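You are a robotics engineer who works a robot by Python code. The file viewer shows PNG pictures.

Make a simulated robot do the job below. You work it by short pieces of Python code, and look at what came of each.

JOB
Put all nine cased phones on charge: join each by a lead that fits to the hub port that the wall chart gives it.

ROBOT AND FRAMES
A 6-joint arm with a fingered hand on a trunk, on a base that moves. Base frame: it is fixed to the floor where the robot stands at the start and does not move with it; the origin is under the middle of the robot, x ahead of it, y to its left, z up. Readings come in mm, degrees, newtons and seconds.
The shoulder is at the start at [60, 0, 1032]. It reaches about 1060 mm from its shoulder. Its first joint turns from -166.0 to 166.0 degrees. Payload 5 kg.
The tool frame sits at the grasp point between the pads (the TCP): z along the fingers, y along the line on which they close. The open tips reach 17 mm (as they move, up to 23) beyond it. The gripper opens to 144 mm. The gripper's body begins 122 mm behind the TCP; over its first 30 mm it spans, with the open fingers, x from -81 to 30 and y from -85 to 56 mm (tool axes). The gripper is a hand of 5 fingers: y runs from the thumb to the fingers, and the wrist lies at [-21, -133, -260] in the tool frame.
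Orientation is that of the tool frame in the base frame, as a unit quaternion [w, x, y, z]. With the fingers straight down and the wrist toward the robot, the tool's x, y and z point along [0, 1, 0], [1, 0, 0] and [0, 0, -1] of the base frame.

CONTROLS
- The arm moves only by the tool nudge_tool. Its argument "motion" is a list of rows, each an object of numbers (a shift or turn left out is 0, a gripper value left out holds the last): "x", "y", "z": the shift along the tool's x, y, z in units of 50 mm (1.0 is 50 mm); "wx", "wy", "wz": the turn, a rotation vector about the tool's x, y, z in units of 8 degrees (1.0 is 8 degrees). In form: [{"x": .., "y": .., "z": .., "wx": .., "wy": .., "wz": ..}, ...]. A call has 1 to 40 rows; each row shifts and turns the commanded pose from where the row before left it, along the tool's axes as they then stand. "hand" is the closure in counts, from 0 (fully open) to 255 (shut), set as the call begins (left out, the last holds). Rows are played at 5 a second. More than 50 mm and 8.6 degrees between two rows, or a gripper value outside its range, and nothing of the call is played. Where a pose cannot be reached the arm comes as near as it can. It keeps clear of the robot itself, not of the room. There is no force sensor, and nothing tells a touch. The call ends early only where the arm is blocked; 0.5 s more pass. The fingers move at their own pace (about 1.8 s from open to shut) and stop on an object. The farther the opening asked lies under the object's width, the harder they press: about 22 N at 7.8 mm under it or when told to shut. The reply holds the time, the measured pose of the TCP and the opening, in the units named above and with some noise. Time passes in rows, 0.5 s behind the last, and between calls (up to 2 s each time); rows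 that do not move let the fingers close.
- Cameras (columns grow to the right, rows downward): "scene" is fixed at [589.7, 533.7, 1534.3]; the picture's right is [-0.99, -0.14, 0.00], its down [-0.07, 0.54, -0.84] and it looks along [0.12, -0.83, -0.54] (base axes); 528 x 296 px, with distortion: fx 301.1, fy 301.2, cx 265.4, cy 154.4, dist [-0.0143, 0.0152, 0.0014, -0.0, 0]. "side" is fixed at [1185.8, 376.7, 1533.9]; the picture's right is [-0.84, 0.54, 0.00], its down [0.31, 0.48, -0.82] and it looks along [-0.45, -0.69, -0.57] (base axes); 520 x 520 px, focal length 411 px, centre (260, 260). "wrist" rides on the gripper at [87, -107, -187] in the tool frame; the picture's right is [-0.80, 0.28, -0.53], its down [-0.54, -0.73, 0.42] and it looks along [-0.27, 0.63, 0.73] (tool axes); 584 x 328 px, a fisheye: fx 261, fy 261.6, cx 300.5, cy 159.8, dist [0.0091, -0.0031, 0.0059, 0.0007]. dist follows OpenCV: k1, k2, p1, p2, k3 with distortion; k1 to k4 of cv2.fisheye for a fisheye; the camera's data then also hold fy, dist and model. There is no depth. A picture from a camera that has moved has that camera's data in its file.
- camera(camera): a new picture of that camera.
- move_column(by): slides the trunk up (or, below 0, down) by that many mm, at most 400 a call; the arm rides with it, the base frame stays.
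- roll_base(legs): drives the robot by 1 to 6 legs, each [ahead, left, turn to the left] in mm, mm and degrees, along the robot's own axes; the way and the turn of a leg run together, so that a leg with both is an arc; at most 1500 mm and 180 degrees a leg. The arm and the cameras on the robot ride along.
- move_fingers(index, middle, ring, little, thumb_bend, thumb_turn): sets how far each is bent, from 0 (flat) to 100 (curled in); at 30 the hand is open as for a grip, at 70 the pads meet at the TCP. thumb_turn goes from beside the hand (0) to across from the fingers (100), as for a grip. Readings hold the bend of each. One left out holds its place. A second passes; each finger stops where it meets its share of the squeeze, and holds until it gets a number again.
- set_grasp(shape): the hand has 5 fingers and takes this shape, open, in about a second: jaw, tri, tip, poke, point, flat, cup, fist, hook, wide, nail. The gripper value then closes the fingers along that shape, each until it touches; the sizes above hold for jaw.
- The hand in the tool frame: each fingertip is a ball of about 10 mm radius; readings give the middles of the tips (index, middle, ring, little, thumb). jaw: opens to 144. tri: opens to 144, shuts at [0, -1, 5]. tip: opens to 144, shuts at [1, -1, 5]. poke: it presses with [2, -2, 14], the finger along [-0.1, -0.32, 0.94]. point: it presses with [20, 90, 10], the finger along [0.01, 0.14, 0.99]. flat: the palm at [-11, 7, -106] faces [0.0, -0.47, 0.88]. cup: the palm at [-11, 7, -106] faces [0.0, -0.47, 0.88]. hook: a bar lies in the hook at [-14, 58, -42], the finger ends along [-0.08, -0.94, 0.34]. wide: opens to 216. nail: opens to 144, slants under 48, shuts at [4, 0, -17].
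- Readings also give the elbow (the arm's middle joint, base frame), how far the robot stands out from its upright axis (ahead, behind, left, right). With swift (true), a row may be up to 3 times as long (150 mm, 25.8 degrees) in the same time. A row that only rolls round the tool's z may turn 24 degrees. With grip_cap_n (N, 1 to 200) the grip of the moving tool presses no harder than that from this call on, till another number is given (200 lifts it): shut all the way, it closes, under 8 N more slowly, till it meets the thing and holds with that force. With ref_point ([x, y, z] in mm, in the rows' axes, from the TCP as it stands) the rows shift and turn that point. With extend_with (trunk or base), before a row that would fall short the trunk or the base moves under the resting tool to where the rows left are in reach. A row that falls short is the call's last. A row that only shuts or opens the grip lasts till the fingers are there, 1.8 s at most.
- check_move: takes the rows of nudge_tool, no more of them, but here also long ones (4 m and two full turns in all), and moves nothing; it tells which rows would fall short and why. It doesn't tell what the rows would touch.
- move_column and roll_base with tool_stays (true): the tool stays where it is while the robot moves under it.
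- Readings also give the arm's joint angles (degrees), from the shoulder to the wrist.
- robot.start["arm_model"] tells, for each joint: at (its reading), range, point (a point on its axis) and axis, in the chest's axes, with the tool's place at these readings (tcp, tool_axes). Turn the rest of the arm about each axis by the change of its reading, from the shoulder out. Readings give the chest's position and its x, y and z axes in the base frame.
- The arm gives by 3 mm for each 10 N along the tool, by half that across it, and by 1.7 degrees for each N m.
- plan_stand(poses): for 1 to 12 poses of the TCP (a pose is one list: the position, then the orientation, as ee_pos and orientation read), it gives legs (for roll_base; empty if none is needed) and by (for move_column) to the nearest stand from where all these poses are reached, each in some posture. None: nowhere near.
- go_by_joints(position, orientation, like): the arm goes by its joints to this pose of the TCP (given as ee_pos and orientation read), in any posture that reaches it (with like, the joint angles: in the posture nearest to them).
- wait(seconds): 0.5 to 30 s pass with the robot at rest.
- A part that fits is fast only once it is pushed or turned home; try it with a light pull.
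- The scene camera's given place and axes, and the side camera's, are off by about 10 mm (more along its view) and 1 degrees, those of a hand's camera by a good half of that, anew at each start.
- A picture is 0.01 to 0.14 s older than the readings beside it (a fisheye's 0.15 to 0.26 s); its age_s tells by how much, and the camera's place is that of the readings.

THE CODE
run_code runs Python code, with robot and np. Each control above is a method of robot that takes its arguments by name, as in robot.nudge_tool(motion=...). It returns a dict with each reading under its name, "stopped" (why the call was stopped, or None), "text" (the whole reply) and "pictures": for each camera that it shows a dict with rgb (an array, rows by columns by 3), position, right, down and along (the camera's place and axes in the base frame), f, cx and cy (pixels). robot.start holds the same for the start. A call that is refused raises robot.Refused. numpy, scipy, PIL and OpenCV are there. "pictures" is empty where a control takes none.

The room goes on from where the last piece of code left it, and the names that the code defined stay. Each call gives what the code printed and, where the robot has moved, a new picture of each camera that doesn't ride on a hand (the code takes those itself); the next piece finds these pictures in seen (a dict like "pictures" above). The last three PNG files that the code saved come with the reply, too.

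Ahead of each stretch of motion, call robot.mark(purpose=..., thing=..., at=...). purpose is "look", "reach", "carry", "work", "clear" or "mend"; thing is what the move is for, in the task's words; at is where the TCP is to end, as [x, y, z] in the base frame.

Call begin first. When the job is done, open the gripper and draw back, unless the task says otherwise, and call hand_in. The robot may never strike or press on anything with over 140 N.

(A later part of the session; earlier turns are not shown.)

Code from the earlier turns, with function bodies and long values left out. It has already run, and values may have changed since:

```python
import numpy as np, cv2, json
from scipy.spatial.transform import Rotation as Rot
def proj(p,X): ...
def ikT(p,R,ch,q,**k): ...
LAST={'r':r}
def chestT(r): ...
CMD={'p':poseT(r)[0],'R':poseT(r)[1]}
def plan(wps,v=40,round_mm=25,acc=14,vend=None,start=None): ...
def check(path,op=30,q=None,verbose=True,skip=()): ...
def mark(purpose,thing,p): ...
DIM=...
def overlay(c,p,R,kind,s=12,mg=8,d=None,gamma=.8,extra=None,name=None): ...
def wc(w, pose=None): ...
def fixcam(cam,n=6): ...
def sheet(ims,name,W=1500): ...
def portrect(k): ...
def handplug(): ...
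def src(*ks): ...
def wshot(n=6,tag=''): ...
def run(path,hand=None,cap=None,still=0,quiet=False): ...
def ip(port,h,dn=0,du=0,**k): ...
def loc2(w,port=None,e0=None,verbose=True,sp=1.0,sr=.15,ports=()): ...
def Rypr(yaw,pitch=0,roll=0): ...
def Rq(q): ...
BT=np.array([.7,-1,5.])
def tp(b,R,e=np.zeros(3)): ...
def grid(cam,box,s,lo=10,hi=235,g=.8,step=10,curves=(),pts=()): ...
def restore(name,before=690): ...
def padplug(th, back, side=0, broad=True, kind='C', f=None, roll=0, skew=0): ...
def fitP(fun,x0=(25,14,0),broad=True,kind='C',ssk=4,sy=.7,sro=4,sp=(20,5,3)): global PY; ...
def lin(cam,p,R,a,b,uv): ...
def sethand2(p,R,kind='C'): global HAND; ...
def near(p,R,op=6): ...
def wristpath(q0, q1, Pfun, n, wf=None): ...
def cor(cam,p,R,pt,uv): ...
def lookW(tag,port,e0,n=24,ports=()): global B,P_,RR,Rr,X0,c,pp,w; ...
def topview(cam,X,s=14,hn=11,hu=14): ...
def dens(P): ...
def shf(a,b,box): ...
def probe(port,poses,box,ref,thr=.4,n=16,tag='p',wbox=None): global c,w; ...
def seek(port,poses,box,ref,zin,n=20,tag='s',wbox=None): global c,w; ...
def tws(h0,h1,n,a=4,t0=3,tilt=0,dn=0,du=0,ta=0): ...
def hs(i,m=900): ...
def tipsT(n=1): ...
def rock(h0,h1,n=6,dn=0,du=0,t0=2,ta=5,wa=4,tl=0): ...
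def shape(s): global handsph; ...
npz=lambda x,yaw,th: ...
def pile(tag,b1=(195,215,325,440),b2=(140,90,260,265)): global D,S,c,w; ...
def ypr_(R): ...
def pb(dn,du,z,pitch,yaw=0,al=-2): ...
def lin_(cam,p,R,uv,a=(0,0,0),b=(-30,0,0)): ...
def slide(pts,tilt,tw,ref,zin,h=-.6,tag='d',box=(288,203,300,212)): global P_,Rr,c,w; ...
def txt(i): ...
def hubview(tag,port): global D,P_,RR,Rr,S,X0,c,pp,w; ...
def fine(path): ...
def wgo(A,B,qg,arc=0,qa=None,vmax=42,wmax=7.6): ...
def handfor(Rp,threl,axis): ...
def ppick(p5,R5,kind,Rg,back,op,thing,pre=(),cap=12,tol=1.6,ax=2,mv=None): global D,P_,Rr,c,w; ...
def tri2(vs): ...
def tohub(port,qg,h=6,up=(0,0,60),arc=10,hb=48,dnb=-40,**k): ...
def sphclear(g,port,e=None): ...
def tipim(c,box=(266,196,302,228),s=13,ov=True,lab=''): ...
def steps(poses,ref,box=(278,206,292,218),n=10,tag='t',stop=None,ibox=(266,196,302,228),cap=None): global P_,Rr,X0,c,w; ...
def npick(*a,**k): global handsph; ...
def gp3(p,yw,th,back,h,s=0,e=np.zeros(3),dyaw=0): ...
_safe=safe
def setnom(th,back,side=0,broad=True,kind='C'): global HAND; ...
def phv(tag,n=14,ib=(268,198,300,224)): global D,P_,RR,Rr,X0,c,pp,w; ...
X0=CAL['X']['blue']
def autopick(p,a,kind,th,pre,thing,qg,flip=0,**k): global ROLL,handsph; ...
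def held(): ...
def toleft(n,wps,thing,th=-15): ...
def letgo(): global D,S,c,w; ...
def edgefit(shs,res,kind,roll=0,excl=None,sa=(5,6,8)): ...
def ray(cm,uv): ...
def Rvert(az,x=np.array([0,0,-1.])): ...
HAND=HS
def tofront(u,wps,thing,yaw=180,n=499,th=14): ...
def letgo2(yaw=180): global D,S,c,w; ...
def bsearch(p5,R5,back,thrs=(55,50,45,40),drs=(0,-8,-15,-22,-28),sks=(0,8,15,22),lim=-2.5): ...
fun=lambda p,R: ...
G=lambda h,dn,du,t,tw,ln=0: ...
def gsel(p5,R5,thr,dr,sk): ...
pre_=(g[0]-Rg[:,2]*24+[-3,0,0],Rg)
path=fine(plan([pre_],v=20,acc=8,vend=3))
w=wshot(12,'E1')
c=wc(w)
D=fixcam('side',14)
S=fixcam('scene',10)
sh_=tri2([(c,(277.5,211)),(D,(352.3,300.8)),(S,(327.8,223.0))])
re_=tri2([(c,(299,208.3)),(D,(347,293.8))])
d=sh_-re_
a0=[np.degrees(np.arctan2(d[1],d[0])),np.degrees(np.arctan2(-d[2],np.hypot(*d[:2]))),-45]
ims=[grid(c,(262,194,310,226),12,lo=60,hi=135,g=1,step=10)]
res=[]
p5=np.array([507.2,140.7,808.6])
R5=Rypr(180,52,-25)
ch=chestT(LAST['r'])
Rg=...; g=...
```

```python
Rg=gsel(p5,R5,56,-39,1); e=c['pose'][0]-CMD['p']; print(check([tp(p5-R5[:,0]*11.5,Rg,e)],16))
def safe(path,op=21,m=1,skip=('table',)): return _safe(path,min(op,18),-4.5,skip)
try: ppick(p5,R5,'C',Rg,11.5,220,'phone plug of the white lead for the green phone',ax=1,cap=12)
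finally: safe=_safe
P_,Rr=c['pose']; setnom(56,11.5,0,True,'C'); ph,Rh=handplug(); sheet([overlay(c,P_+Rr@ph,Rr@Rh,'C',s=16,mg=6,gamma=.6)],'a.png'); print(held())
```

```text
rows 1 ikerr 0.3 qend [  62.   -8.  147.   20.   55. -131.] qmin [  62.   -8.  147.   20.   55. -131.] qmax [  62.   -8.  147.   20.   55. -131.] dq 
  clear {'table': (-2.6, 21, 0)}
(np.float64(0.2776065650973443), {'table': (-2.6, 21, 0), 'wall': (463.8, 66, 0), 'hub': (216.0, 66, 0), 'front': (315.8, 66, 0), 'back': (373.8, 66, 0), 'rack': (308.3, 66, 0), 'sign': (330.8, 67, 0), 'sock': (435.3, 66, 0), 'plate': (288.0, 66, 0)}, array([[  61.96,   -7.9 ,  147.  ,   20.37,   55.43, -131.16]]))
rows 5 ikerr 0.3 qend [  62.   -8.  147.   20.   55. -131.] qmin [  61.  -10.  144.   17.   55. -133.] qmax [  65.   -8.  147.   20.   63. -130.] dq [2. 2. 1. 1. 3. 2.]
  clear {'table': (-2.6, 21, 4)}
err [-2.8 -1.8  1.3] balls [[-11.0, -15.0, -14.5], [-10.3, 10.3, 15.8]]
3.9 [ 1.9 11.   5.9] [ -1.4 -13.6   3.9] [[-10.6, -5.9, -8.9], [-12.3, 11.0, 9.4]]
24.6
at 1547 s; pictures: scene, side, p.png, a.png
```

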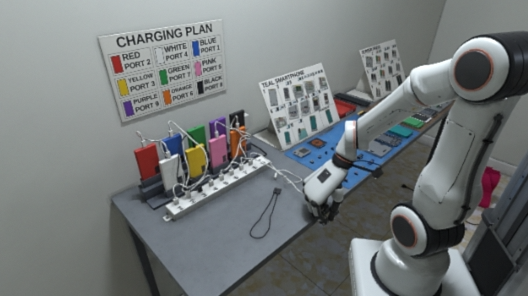

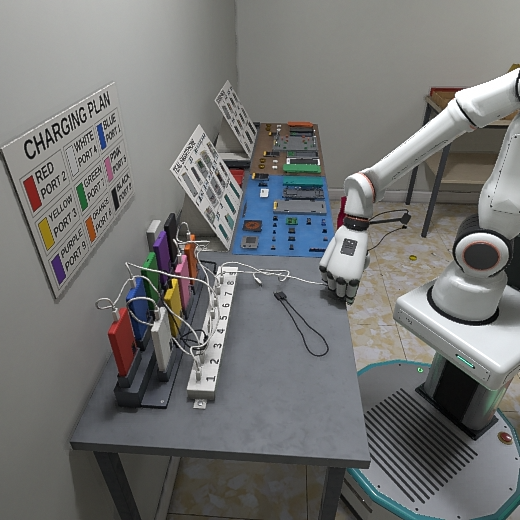

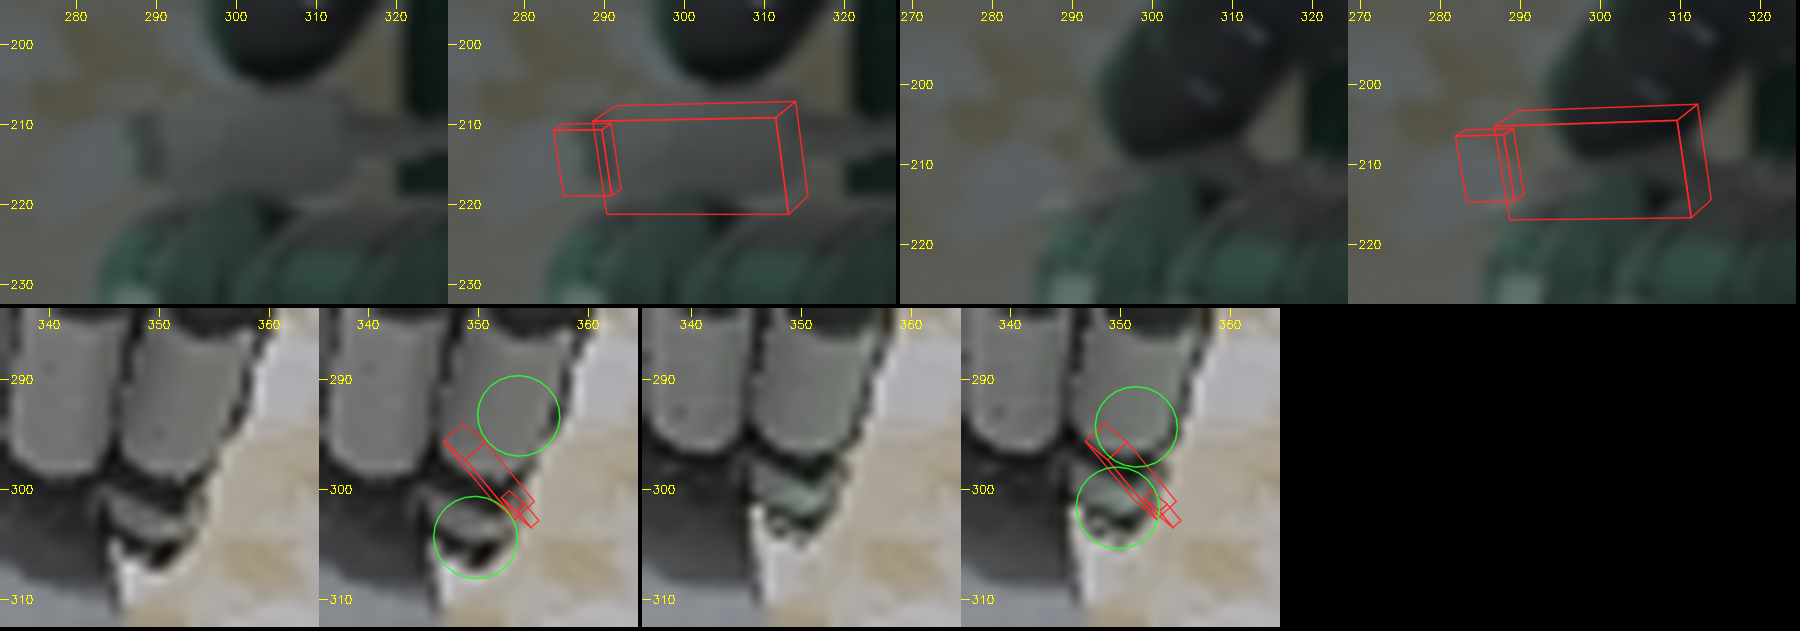

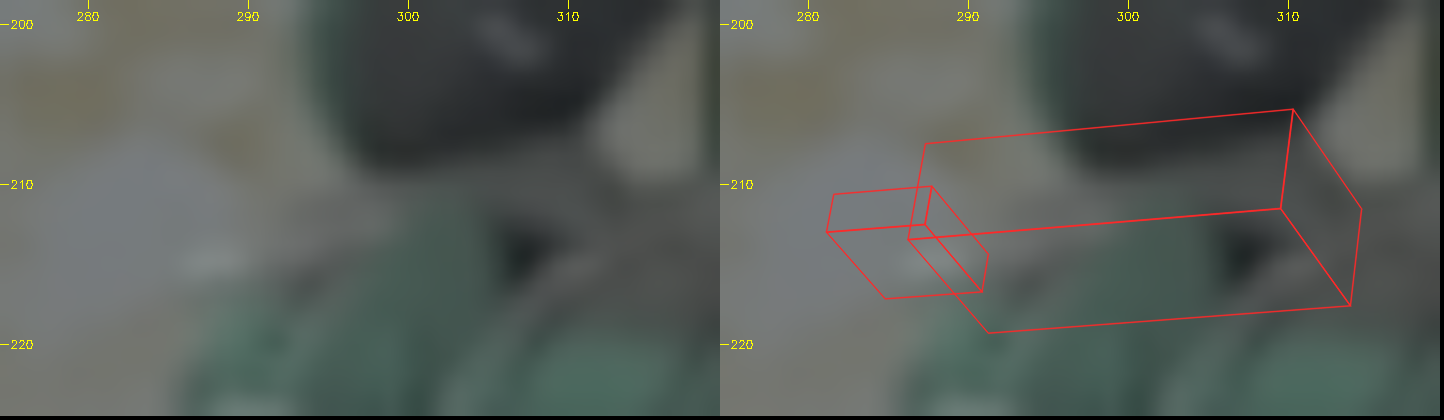

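```python
R1=CMD['R']; path=fine(plan([(CMD['p']+[-2,0,50],R1),(CMD['p']+[70,15,130],R1)],v=20,acc=7,vend=4,round_mm=15)); _safe(path,4,-4,())
mark('carry','phone plug to the green phone',path[-1][0]); run(path,still=1,quiet=True); print(held(),LAST['r']['fingertips'][0],LAST['r']['fingertips'][4])
w=wshot(12,'M0'); c=wc(w); D=fixcam('side',12); S=fixcam('scene',10); P_,Rr=c['pose']; ph,Rh=handplug()
sheet([grid(c,(272,196,322,228),18,g=.7,step=5),overlay(c,P_+Rr@ph,Rr@Rh,'C',s=12,mg=6,gamma=.7)]+[overlay(x,P_+Rr@ph,Rr@Rh,'C',s=14,mg=8) for x in (D,S)],'a.png',1960)
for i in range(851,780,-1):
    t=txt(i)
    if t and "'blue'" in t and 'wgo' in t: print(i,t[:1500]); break
```

```text
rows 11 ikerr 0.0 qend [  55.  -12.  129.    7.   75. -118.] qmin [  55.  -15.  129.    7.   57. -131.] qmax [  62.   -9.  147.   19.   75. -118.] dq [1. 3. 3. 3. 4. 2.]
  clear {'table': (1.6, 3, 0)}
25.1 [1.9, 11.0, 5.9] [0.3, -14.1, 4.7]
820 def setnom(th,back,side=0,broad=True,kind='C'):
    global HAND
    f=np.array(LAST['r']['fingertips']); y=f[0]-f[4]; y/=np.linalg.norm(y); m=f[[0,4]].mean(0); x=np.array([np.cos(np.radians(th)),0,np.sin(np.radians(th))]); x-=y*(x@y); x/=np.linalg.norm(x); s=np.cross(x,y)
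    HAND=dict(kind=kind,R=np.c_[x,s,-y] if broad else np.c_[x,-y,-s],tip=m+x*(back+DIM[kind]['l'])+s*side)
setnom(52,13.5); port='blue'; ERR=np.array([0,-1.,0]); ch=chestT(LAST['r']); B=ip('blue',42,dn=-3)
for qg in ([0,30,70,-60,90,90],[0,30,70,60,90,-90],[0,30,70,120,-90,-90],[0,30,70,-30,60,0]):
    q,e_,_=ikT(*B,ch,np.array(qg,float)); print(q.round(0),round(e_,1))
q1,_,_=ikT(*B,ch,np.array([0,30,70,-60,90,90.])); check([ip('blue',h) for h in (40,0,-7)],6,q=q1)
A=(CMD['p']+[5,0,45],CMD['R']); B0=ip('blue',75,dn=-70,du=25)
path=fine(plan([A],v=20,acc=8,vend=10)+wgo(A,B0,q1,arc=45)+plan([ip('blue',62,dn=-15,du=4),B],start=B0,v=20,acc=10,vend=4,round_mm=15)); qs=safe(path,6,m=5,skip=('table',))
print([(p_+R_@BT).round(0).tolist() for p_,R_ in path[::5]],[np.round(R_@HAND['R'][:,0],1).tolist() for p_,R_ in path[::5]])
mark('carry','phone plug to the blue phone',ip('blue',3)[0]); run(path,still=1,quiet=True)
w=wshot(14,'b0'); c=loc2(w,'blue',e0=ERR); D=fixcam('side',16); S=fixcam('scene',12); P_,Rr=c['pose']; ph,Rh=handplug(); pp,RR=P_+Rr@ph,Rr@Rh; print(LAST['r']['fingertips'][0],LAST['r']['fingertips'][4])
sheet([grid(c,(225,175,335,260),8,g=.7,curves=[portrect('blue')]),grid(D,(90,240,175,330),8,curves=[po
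at 1550 s; pictures: scene, side, a.png
```

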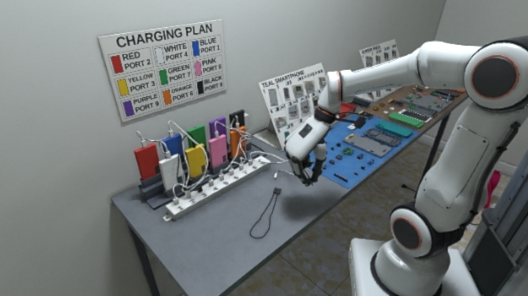

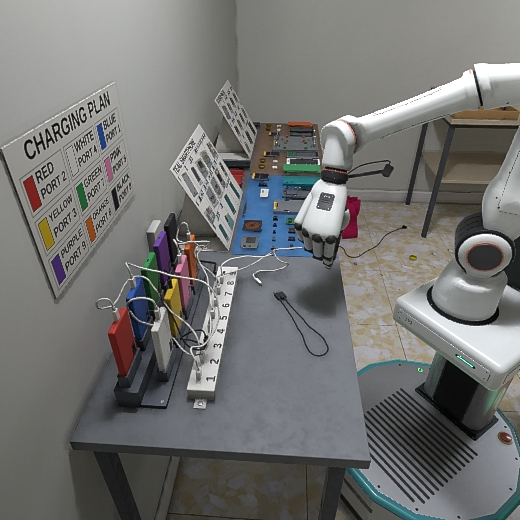

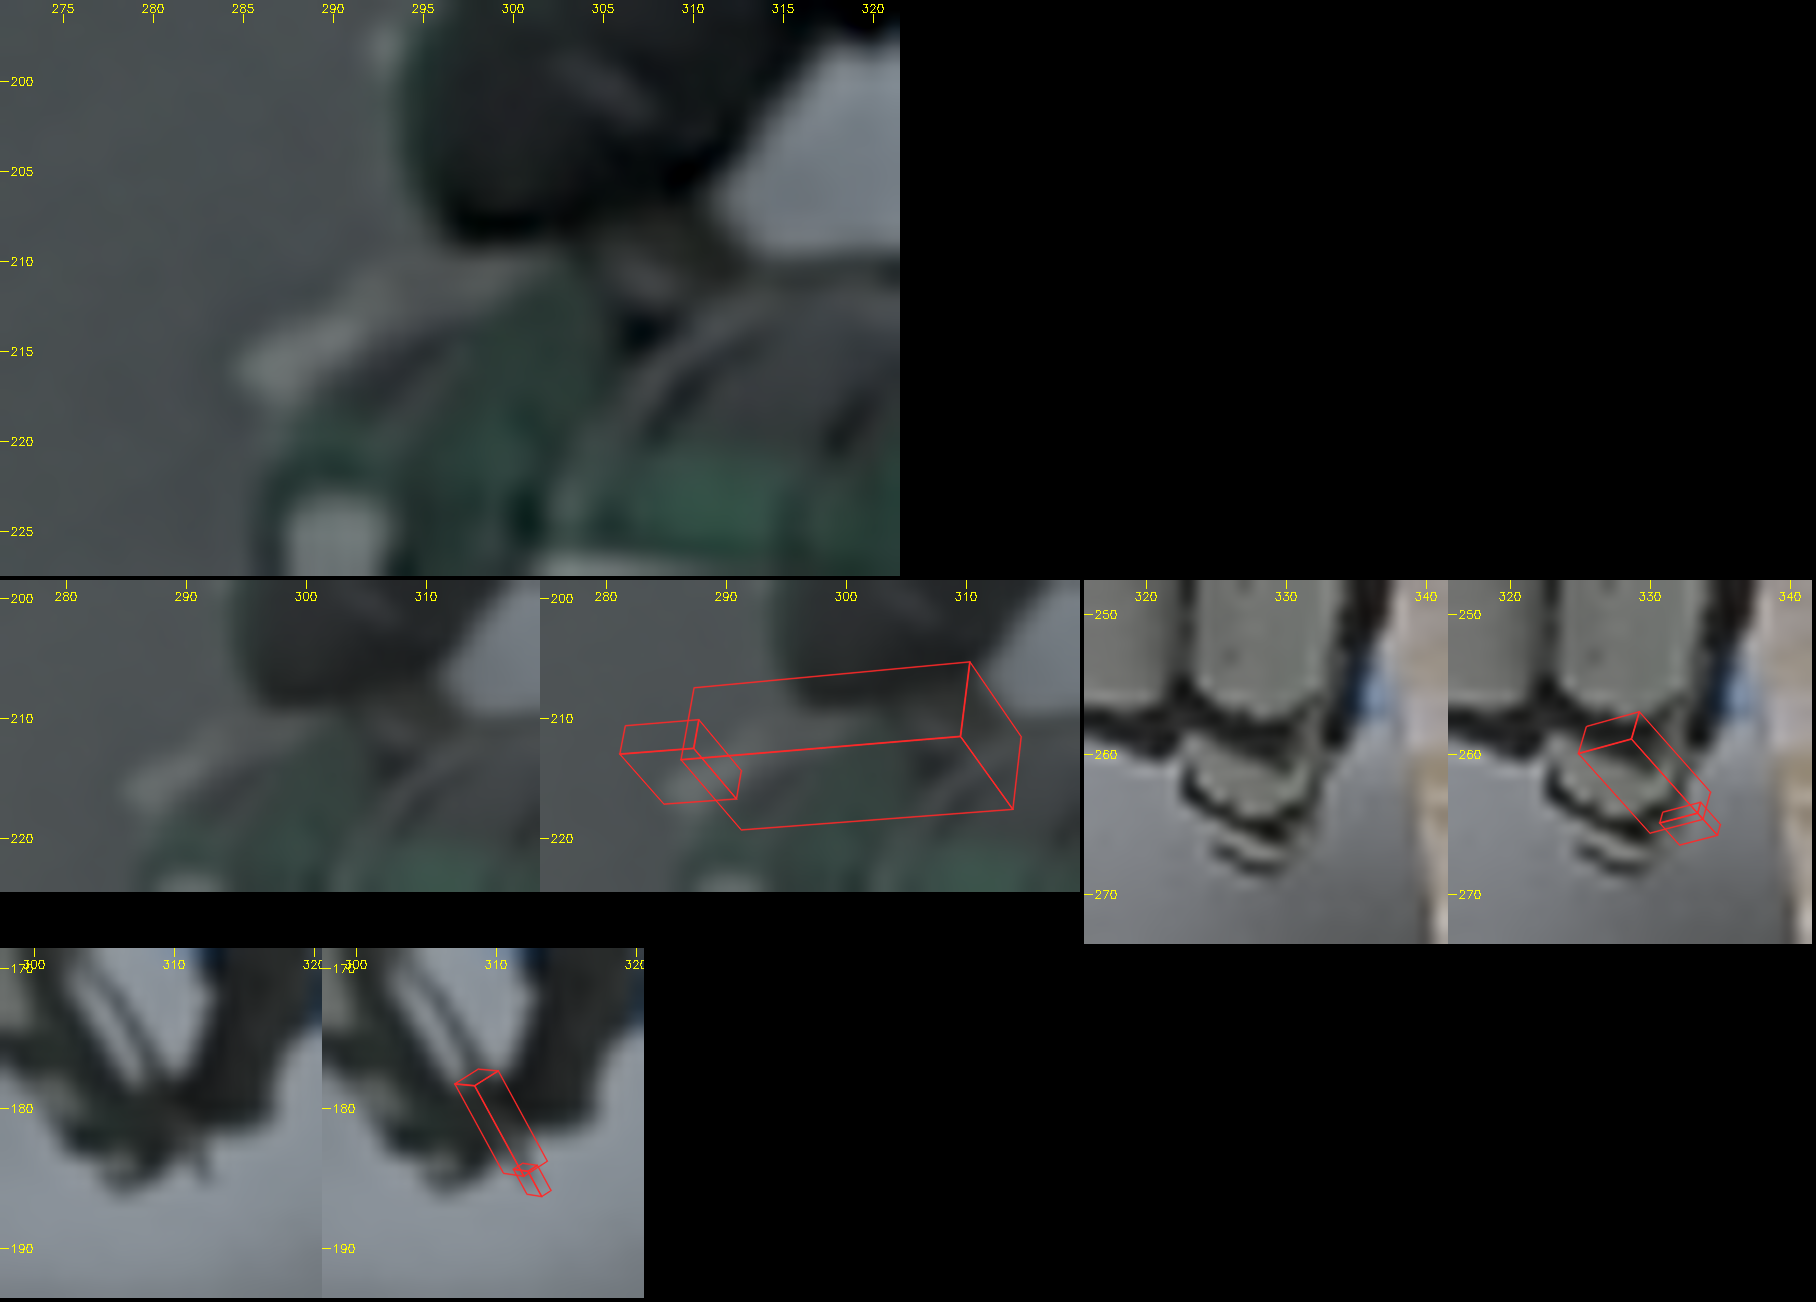

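```python
setnom(70,10.5); port='green'; ERR=np.array([-2,-1,-.7]); ch=chestT(LAST['r']); B=ip('green',30,dn=-3)
q1,e_,_=ikT(*B,ch,np.array([7,48,38,-79,89,0.])); print(q1.round(0),e_); check([ip('green',h,tilt=t) for h,t in ((30,0),(0,9),(-12,0))],6,q=q1)
A=(CMD['p']+[35,5,85],CMD['R']); B0=ip('green',85,dn=-85,du=-5)
path=fine(plan([A],v=22,acc=8,vend=14)+wgo(A,B0,q1,arc=55,vmax=30)+plan([ip('green',62,dn=-18,du=0),B],start=B0,v=18,acc=10,vend=4,round_mm=15)); qs=safe(path,6,m=5,skip=('table',))
T=np.array([p_+R_@BT for p_,R_ in path]); print(T[::4].round(0).tolist(),np.linalg.norm(T-[866,175,895],axis=1).max(),[np.round(R_@HAND['R'][:,0],1).tolist() for p_,R_ in path[::5]])
assert np.linalg.norm(T-[866,175,895],axis=1).max()<345
mark('carry','phone plug to the green phone',ip('green',3)[0]); run(path,still=1,quiet=True)
w=wshot(14,'g0'); c=loc2(w,'green',e0=ERR); D=fixcam('side',16); S=fixcam('scene',12); P_,Rr=c['pose']; ph,Rh=handplug(); pp,RR=P_+Rr@ph,Rr@Rh; print(held(),LAST['r']['fingertips'][0],LAST['r']['fingertips'][4])
sheet([grid(c,(235,180,335,250),9,g=.7,curves=[portrect('green')]),overlay(c,pp,RR,'C',s=12,mg=6,gamma=.7),grid(D,(110,200,270,320),5,step=20,curves=[portrect('green')]),grid(S,(160,90,290,190),6,step=20),overlay(D,pp,RR,'C',s=12,mg=6)],'a.png',1960)
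```

```text
[ 20.  32.  61. -53.  66.   7.] 0.0002797752523042364
rows 3 ikerr 0.0 qend [ 20.  33.  65. -53.  60.  13.] qmin [ 20.  31.  60. -53.  57.   7.] qmax [ 24.  33.  66. -41.  66.  13.] dq [ 4.  2.  6. 12.  9.  4.]
  clear {'wall': (17.8, 54, 0), 'front': (43.9, 11, 2), 'back': (-5.6, 11, 2)}
rows 32 ikerr 0.0 qend [ 20.  32.  61. -53.  66.   7.] qmin [  18.  -12.   61.  -54.   66. -118.] qmax [ 55.  32. 128.   7.  87.   8.] dq [ 3.  3.  4.  5.  3. 10.]
  clear {'wall': (20.8, 54, 31), 'back': (35.8, 11, 31)}
[[588.0, 158.0, 953.0], [616.0, 162.0, 1020.0], [642.0, 172.0, 1051.0], [720.0, 205.0, 1113.0], [817.0, 247.0, 1147.0], [894.0, 280.0, 1139.0], [924.0, 290.0, 1131.0], [983.0, 295.0, 1107.0]] 284.18664812606556 [[-0.4, -0.1, -0.9], [-0.4, -0.1, -0.9], [-0.4, -0.2, -0.9], [-0.3, -0.1, -0.9], [-0.1, -0.0, -1.0], [0.0, -0.0, -1.0], [0.0, 0.0, -1.0]]
loc-cmd [-0.29  0.16  1.22] [-0.26  0.08  0.44] read-cmd [ 0.77  0.29 -0.9 ] sd [0.24 0.24 0.45] {'redL0': 0.4, 'redL1': 0.3, 'redR0': 0.1, 'redR1': -0.0, 'redT': -0.0, 'blueL0': -0.4, 'blueL1': -0.4, 'blueR0': -0.3, 'blueR1': 0.5, 'blueT': 0.2, 'greenL0': 0.4, 'greenL1': 0.3, 'greenR0': -0.4, 'greenR1': 0.4, 'greenT': -0.1, 'purpleL0': 0.3, 'purpleL1': 0.2, 'purpleR0': -0.3, 'blackR0': 0.3, 'blackR1': 0.3, 'whiteL0': -0.2, 'whiteL1': -0.2, 'whiteR0': 1.3, 'whiteR1': -0.8, 'whiteT': -0.1, 'yellowL0': -0.3, 'yellowL1': 0.2, 'yellowR0': -0.1, 'yellowR1': 0.0, 'yellowT': -0.0, 'pinkL1': -0.2, 'pinkR0': -0.2, 'pinkR1': -0.3, 'pinkT': 0.2, 'orangeL1': 0.0, 'orangeT': 0.1, 'h2bN': 0.9, 'h3bF': 0.2, 'h3bN': 0.1, 'h4bF': 0.3, 'h4bN': 0.4, 'h5bF': 0.1, 'h5bN': 0.6, 'hub180': -0.2, 'hub260': -0.0, 'hub340': 0.1} {}
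24.9 [1.9, 11.0, 5.9] [0.7, -13.9, 3.6]
at 1567 s; pictures: scene, side, a.png
```

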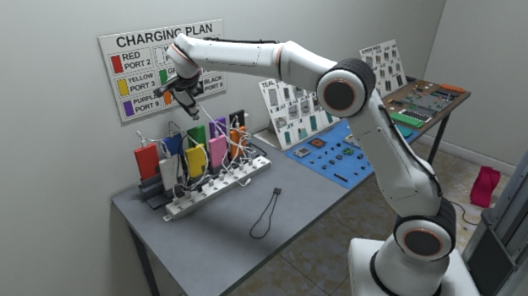

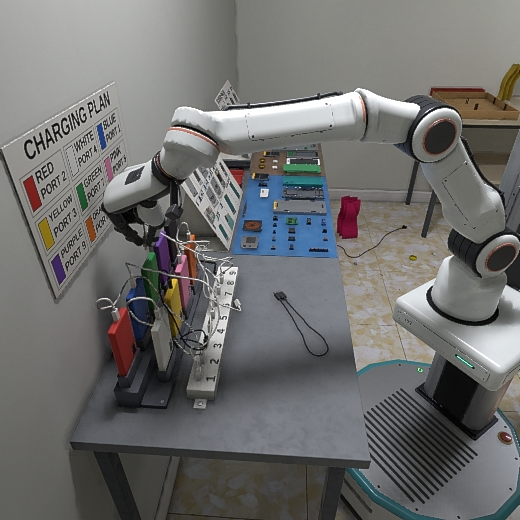

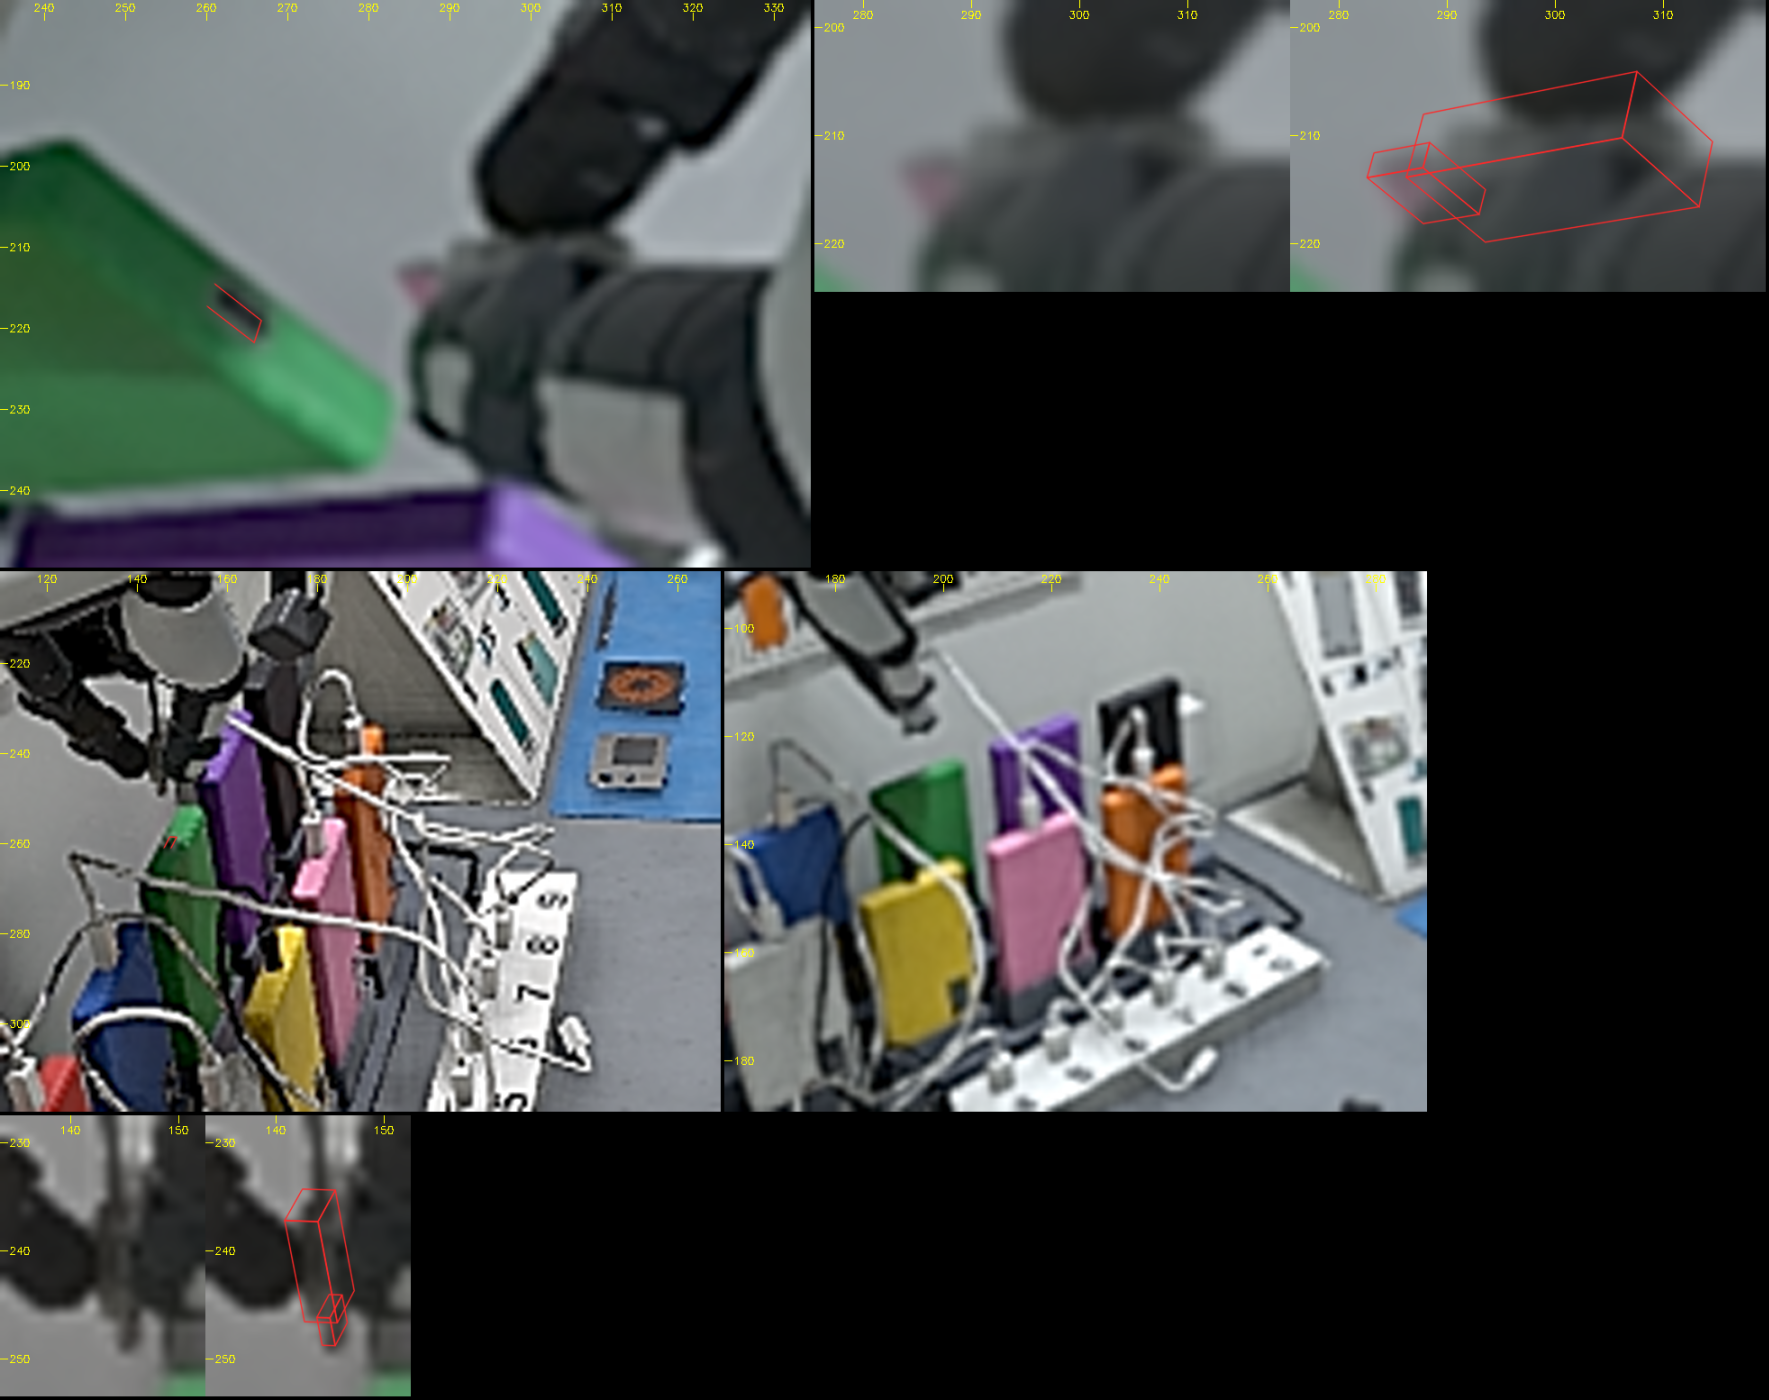

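```python
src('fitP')
fun=lambda p,R:np.r_[cor(c,p,R,(6.5,-4,-1.2),(283.6,212.2))/.6,lin_(c,p,R,(285.6,216.4),(6.5,-4,1.3),(6.5,4,1.3))/.5,cor(c,p,R,(0,-5.5,-3),(290.2,208.9))/.7,lin_(c,p,R,(309,208.3),(0,-5.6,-3.1),(-23,-5.6,-3.1))/.7,cor(c,p,R,(-23,-5.6,-3),(311,208.5))/1.5,cor(D,p,R,(6.5,0,0),(145.3,248.8))/.6,cor(D,p,R,(-23.2,0,0),(145,235.8))/.7]
pp,RR=fitP(fun,x0=(62,10,0),broad=True,kind='C',ssk=3,sy=.7,sro=5,sp=(12,3,4)); sethand2(pp,RR,'C'); print(HAND['tip'].round(1))
sheet([grid(c,(276,200,320,226),20,lo=30,hi=150,g=1,step=5),overlay(c,pp,RR,'C',s=14,mg=5),overlay(D,pp,RR,'C',s=16,mg=5,gamma=.6)],'a.png',1960)
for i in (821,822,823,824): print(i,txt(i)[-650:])
```

```text
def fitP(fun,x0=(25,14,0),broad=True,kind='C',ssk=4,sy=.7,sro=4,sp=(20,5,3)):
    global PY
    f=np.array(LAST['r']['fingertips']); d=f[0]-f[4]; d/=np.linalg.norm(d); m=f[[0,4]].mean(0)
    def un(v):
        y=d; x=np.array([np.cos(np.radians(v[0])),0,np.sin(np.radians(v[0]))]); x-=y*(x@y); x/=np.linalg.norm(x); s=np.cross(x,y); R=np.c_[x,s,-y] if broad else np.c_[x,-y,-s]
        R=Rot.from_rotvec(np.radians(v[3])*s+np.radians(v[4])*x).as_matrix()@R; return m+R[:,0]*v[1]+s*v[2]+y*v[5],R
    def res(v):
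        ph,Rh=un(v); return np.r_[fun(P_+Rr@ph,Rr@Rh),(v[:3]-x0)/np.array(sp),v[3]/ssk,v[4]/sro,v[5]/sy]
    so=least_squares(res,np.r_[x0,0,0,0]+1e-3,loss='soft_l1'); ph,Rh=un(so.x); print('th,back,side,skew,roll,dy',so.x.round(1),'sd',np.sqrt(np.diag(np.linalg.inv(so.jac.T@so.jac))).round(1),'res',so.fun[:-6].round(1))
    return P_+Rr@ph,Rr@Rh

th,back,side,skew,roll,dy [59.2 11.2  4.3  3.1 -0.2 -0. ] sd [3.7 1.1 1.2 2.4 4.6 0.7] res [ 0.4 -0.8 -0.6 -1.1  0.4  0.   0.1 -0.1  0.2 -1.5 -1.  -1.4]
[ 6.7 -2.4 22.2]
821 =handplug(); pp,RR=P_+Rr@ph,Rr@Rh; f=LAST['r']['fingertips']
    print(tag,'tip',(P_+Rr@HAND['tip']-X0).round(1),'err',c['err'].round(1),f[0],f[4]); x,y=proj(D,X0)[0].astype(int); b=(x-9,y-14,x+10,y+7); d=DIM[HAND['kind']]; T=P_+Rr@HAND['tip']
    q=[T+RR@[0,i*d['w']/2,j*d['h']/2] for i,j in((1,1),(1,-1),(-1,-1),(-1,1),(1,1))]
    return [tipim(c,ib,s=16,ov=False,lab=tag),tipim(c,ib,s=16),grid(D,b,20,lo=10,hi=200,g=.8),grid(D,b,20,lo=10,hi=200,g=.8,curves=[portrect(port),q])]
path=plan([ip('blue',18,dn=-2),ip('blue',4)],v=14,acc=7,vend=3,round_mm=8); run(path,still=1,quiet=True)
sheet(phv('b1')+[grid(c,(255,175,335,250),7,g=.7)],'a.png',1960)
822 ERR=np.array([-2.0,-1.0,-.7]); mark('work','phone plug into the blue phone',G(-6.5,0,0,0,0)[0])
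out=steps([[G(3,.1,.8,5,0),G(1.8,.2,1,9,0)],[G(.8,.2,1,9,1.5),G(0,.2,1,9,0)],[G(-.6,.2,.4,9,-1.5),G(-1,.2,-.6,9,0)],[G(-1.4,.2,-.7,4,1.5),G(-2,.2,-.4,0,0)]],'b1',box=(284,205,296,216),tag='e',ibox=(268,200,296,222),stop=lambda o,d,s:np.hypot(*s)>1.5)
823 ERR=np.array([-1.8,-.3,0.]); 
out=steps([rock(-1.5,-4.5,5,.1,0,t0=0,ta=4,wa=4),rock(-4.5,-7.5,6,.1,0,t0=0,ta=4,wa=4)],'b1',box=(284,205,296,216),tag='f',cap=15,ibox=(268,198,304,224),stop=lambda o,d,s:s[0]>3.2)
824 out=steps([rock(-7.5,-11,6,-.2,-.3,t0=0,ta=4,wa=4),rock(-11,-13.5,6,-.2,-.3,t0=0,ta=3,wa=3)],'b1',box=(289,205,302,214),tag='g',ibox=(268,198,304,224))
at 1567 s; pictures: a.png
```

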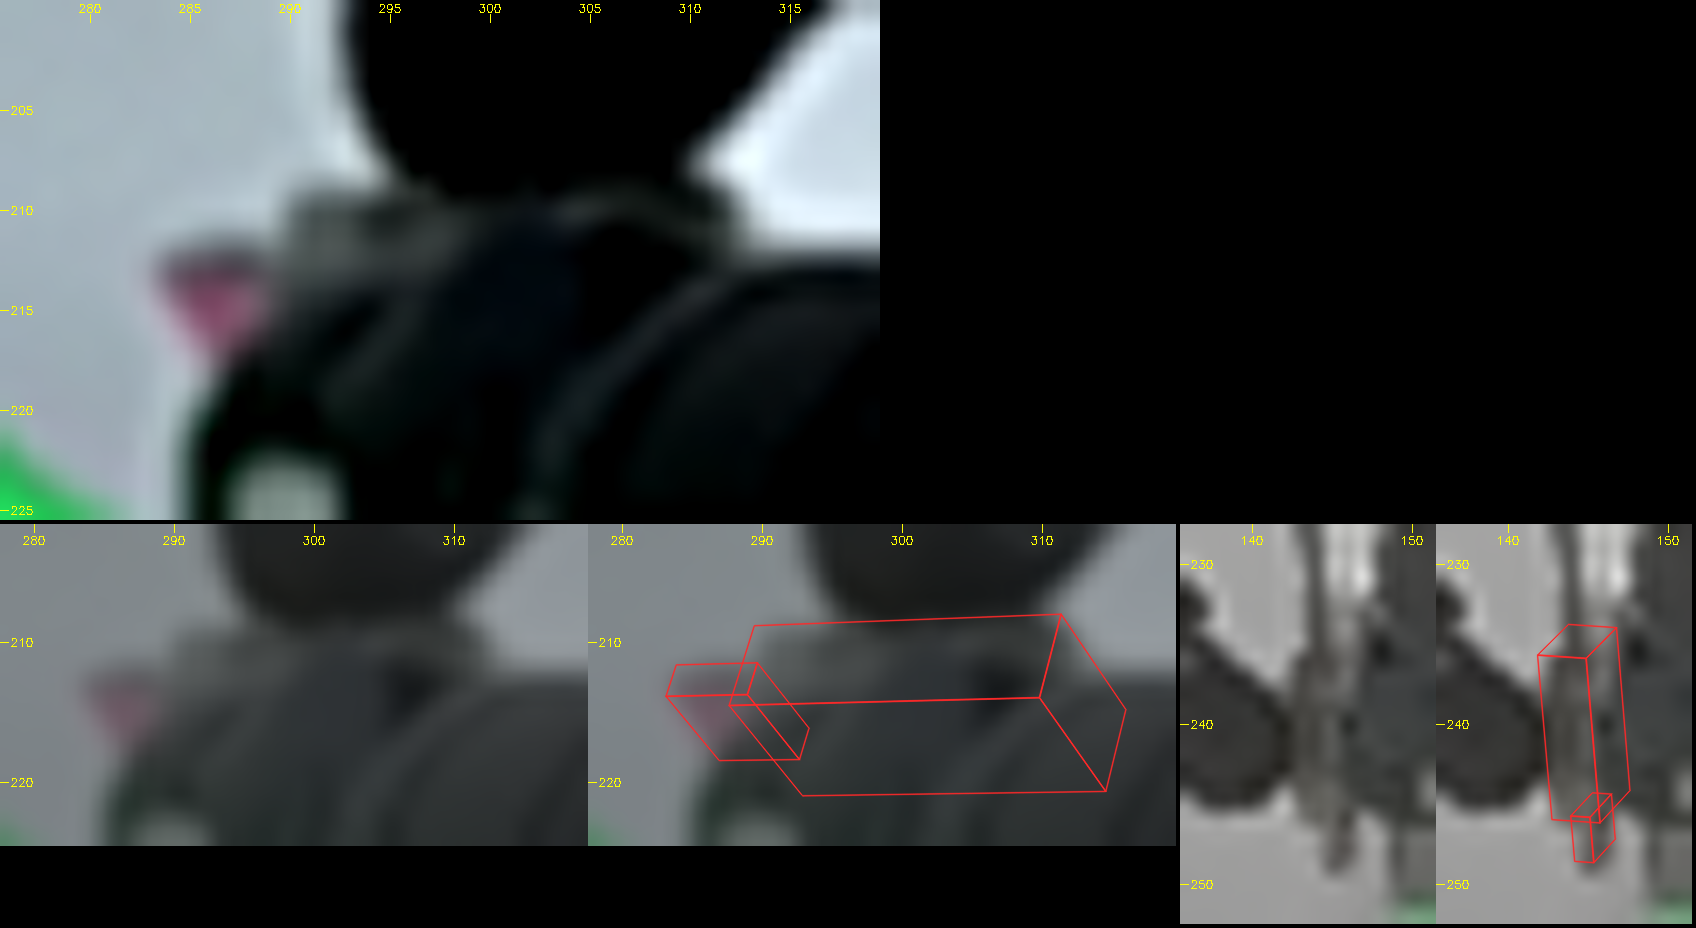

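```python
ERR=np.array([-.8,-.2,.6]); path=plan([ip('green',16,dn=-1,tilt=3),ip('green',4,du=.5,tilt=5)],v=14,acc=7,vend=3,round_mm=8); check(path,5); run(path,still=1,quiet=True)
sheet(phv('g1',ib=(272,202,302,226))+[grid(c,(255,180,335,250),7,g=.7)],'a.png',1960)
```

```text
rows 6 ikerr 0.0 qend [ 19.  34.  62. -58.  65.   8.] qmin [ 18.  32.  61. -60.  65.   7.] qmax [ 20.  34.  62. -54.  67.   8.] dq [1. 1. 1. 2. 2. 1.]
  clear {'wall': (18.6, 54, 5), 'front': (55.5, 11, 5), 'back': (9.4, 11, 5)}
g1 tip [0.4 0.7 4.8] err [-0.4  0.1  1.4] [2.3, 9.7, 6.4] [-0.9, -11.8, 2.5]
at 1569 s; pictures: scene, side, a.png
```

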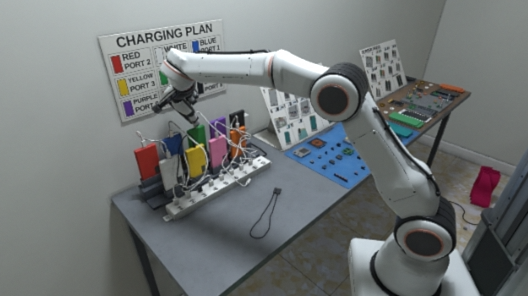

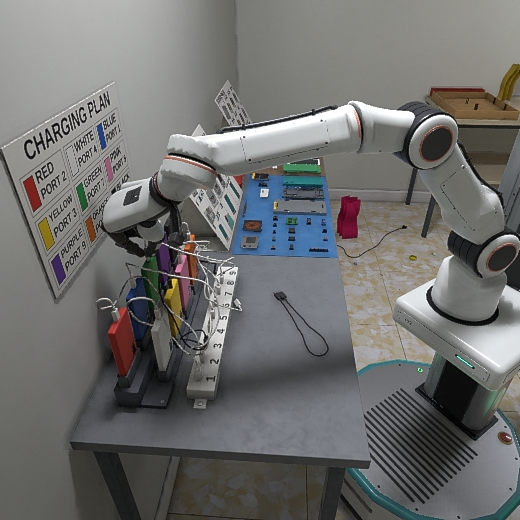

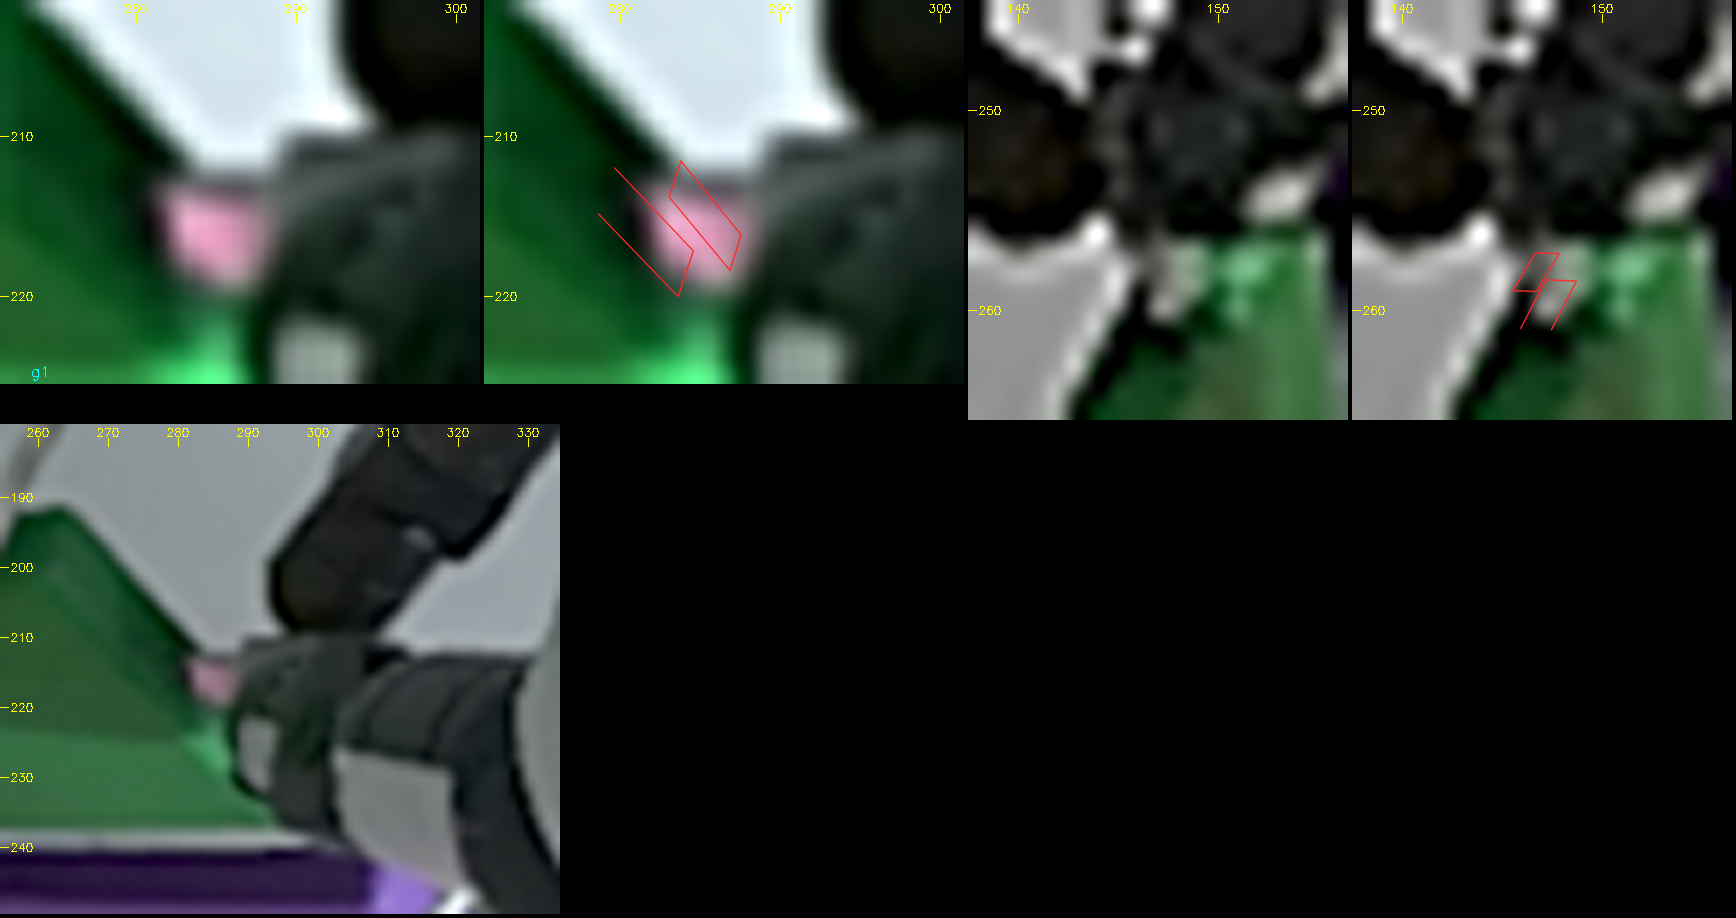

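```python
fun=lambda p,R:np.r_[cor(c,p,R,(6.5,-4,-1.2),(281.7,212.4))/.6,lin_(c,p,R,(282.2,216.5),(6.5,-4,1.3),(6.5,4,1.3))/.5,cor(c,p,R,(6.5,4,1.2),(284.3,219.6))/.7,cor(c,p,R,(0,-5.5,-3),(289,210.2))/.7,lin_(c,p,R,(299,209.8),(0,-5.6,-3.1),(-23,-5.6,-3.1))/.5,lin_(c,p,R,(310,210),(0,-5.6,-3.1),(-23,-5.6,-3.1))/.8,cor(D,p,R,(6.5,0,0),(147.3,259.4))/.6]
pp,RR=fitP(fun,x0=(59,12,4),broad=True,kind='C',ssk=2,sy=.6,sro=3,sp=(8,3,3)); sethand2(pp,RR,'C'); print(HAND['tip'].round(1),(P_+Rr@HAND['tip']-X0).round(1),held())
sheet([grid(c,(274,202,318,228),20,lo=20,hi=130,g=.9,step=5,curves=[portrect('green')]),overlay(c,pp,RR,'C',s=14,mg=5),overlay(D,pp,RR,'C',s=16,mg=5,gamma=.6)],'a.png',1960)
```

```text
th,back,side,skew,roll,dy [45.2 11.9  6.4  1.3  0.1 -0.1] sd [4.2 0.8 1.1 2.3 2.9 0.6] res [ 0.6  0.6  0.3 -0.9 -0.4 -0.7  0.   0.1  0.7  0.6 -0.7]
[ 8.9 -5.  21.7] [-2.2  3.   4.1] 21.5
at 1569 s; pictures: a.png
```

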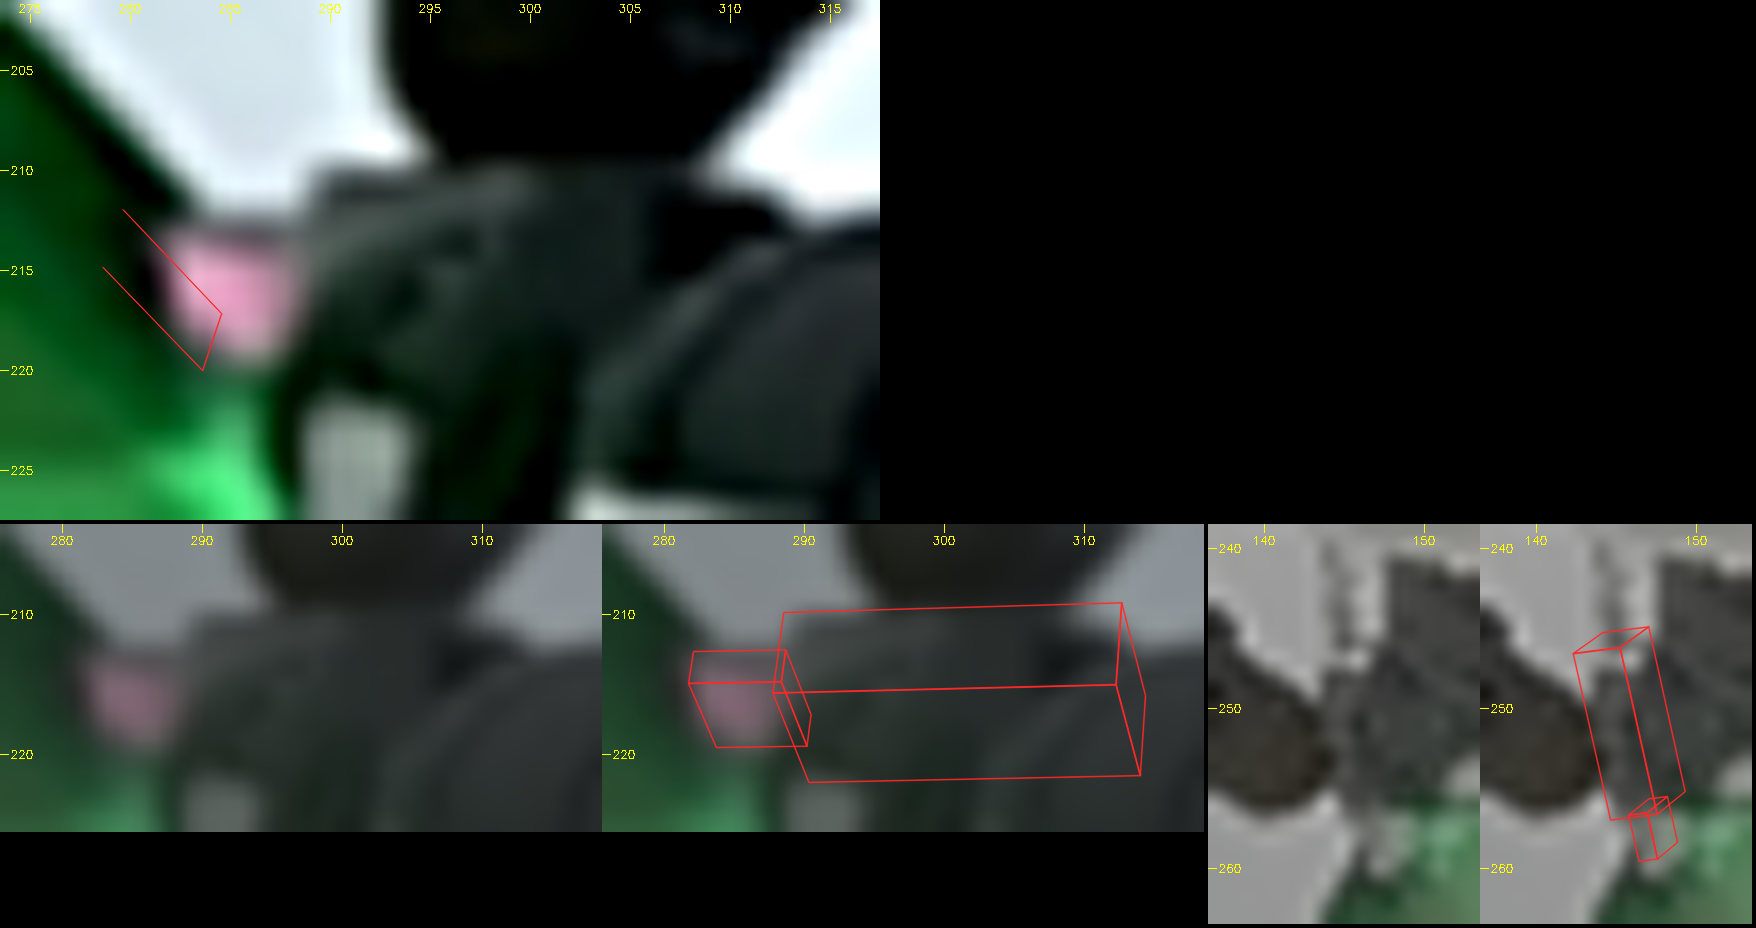

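```python
S=fixcam('scene',40); D=fixcam('side',40); print(held(),LAST['r']['fingertips'][0],LAST['r']['fingertips'][4])
x,y=proj(S,X0)[0].astype(int); T=P_+Rr@HAND['tip']
def quad(T,RR,k='C'): d=DIM[k]; return [T+RR@[0,i*d['w']/2,j*d['h']/2] for i,j in((1,1),(1,-1),(-1,-1),(-1,1),(1,1))]
b=(x-12,y-16,x+12,y+7); x2,y2=proj(D,X0)[0].astype(int); b2=(x2-9,y2-18,x2+10,y2+7)
sheet([grid(S,b,20,lo=10,hi=200,g=.8),grid(S,b,20,lo=10,hi=200,g=.8,curves=[portrect(port),quad(T,RR)]),grid(D,b2,20,lo=10,hi=180,g=.7),grid(D,b2,20,lo=10,hi=180,g=.7,curves=[portrect(port),quad(T,RR)])],'a.png',1960)
for cc in (c,D,S): print([(proj(cc,X0+d)[0]-proj(cc,X0)[0]).round(2).tolist() for d in np.eye(3)])
```

```text
21.5 [2.3, 9.7, 6.4] [-0.9, -11.8, 2.5]
[[0.28, -0.85], [-0.53, -0.55], [0.82, -0.05]]
[[-0.45, -0.02], [-0.13, 0.26], [-0.07, -0.38]]
[[-0.16, -0.1], [-0.24, 0.09], [-0.03, -0.25]]
at 1569 s; pictures: a.png
```

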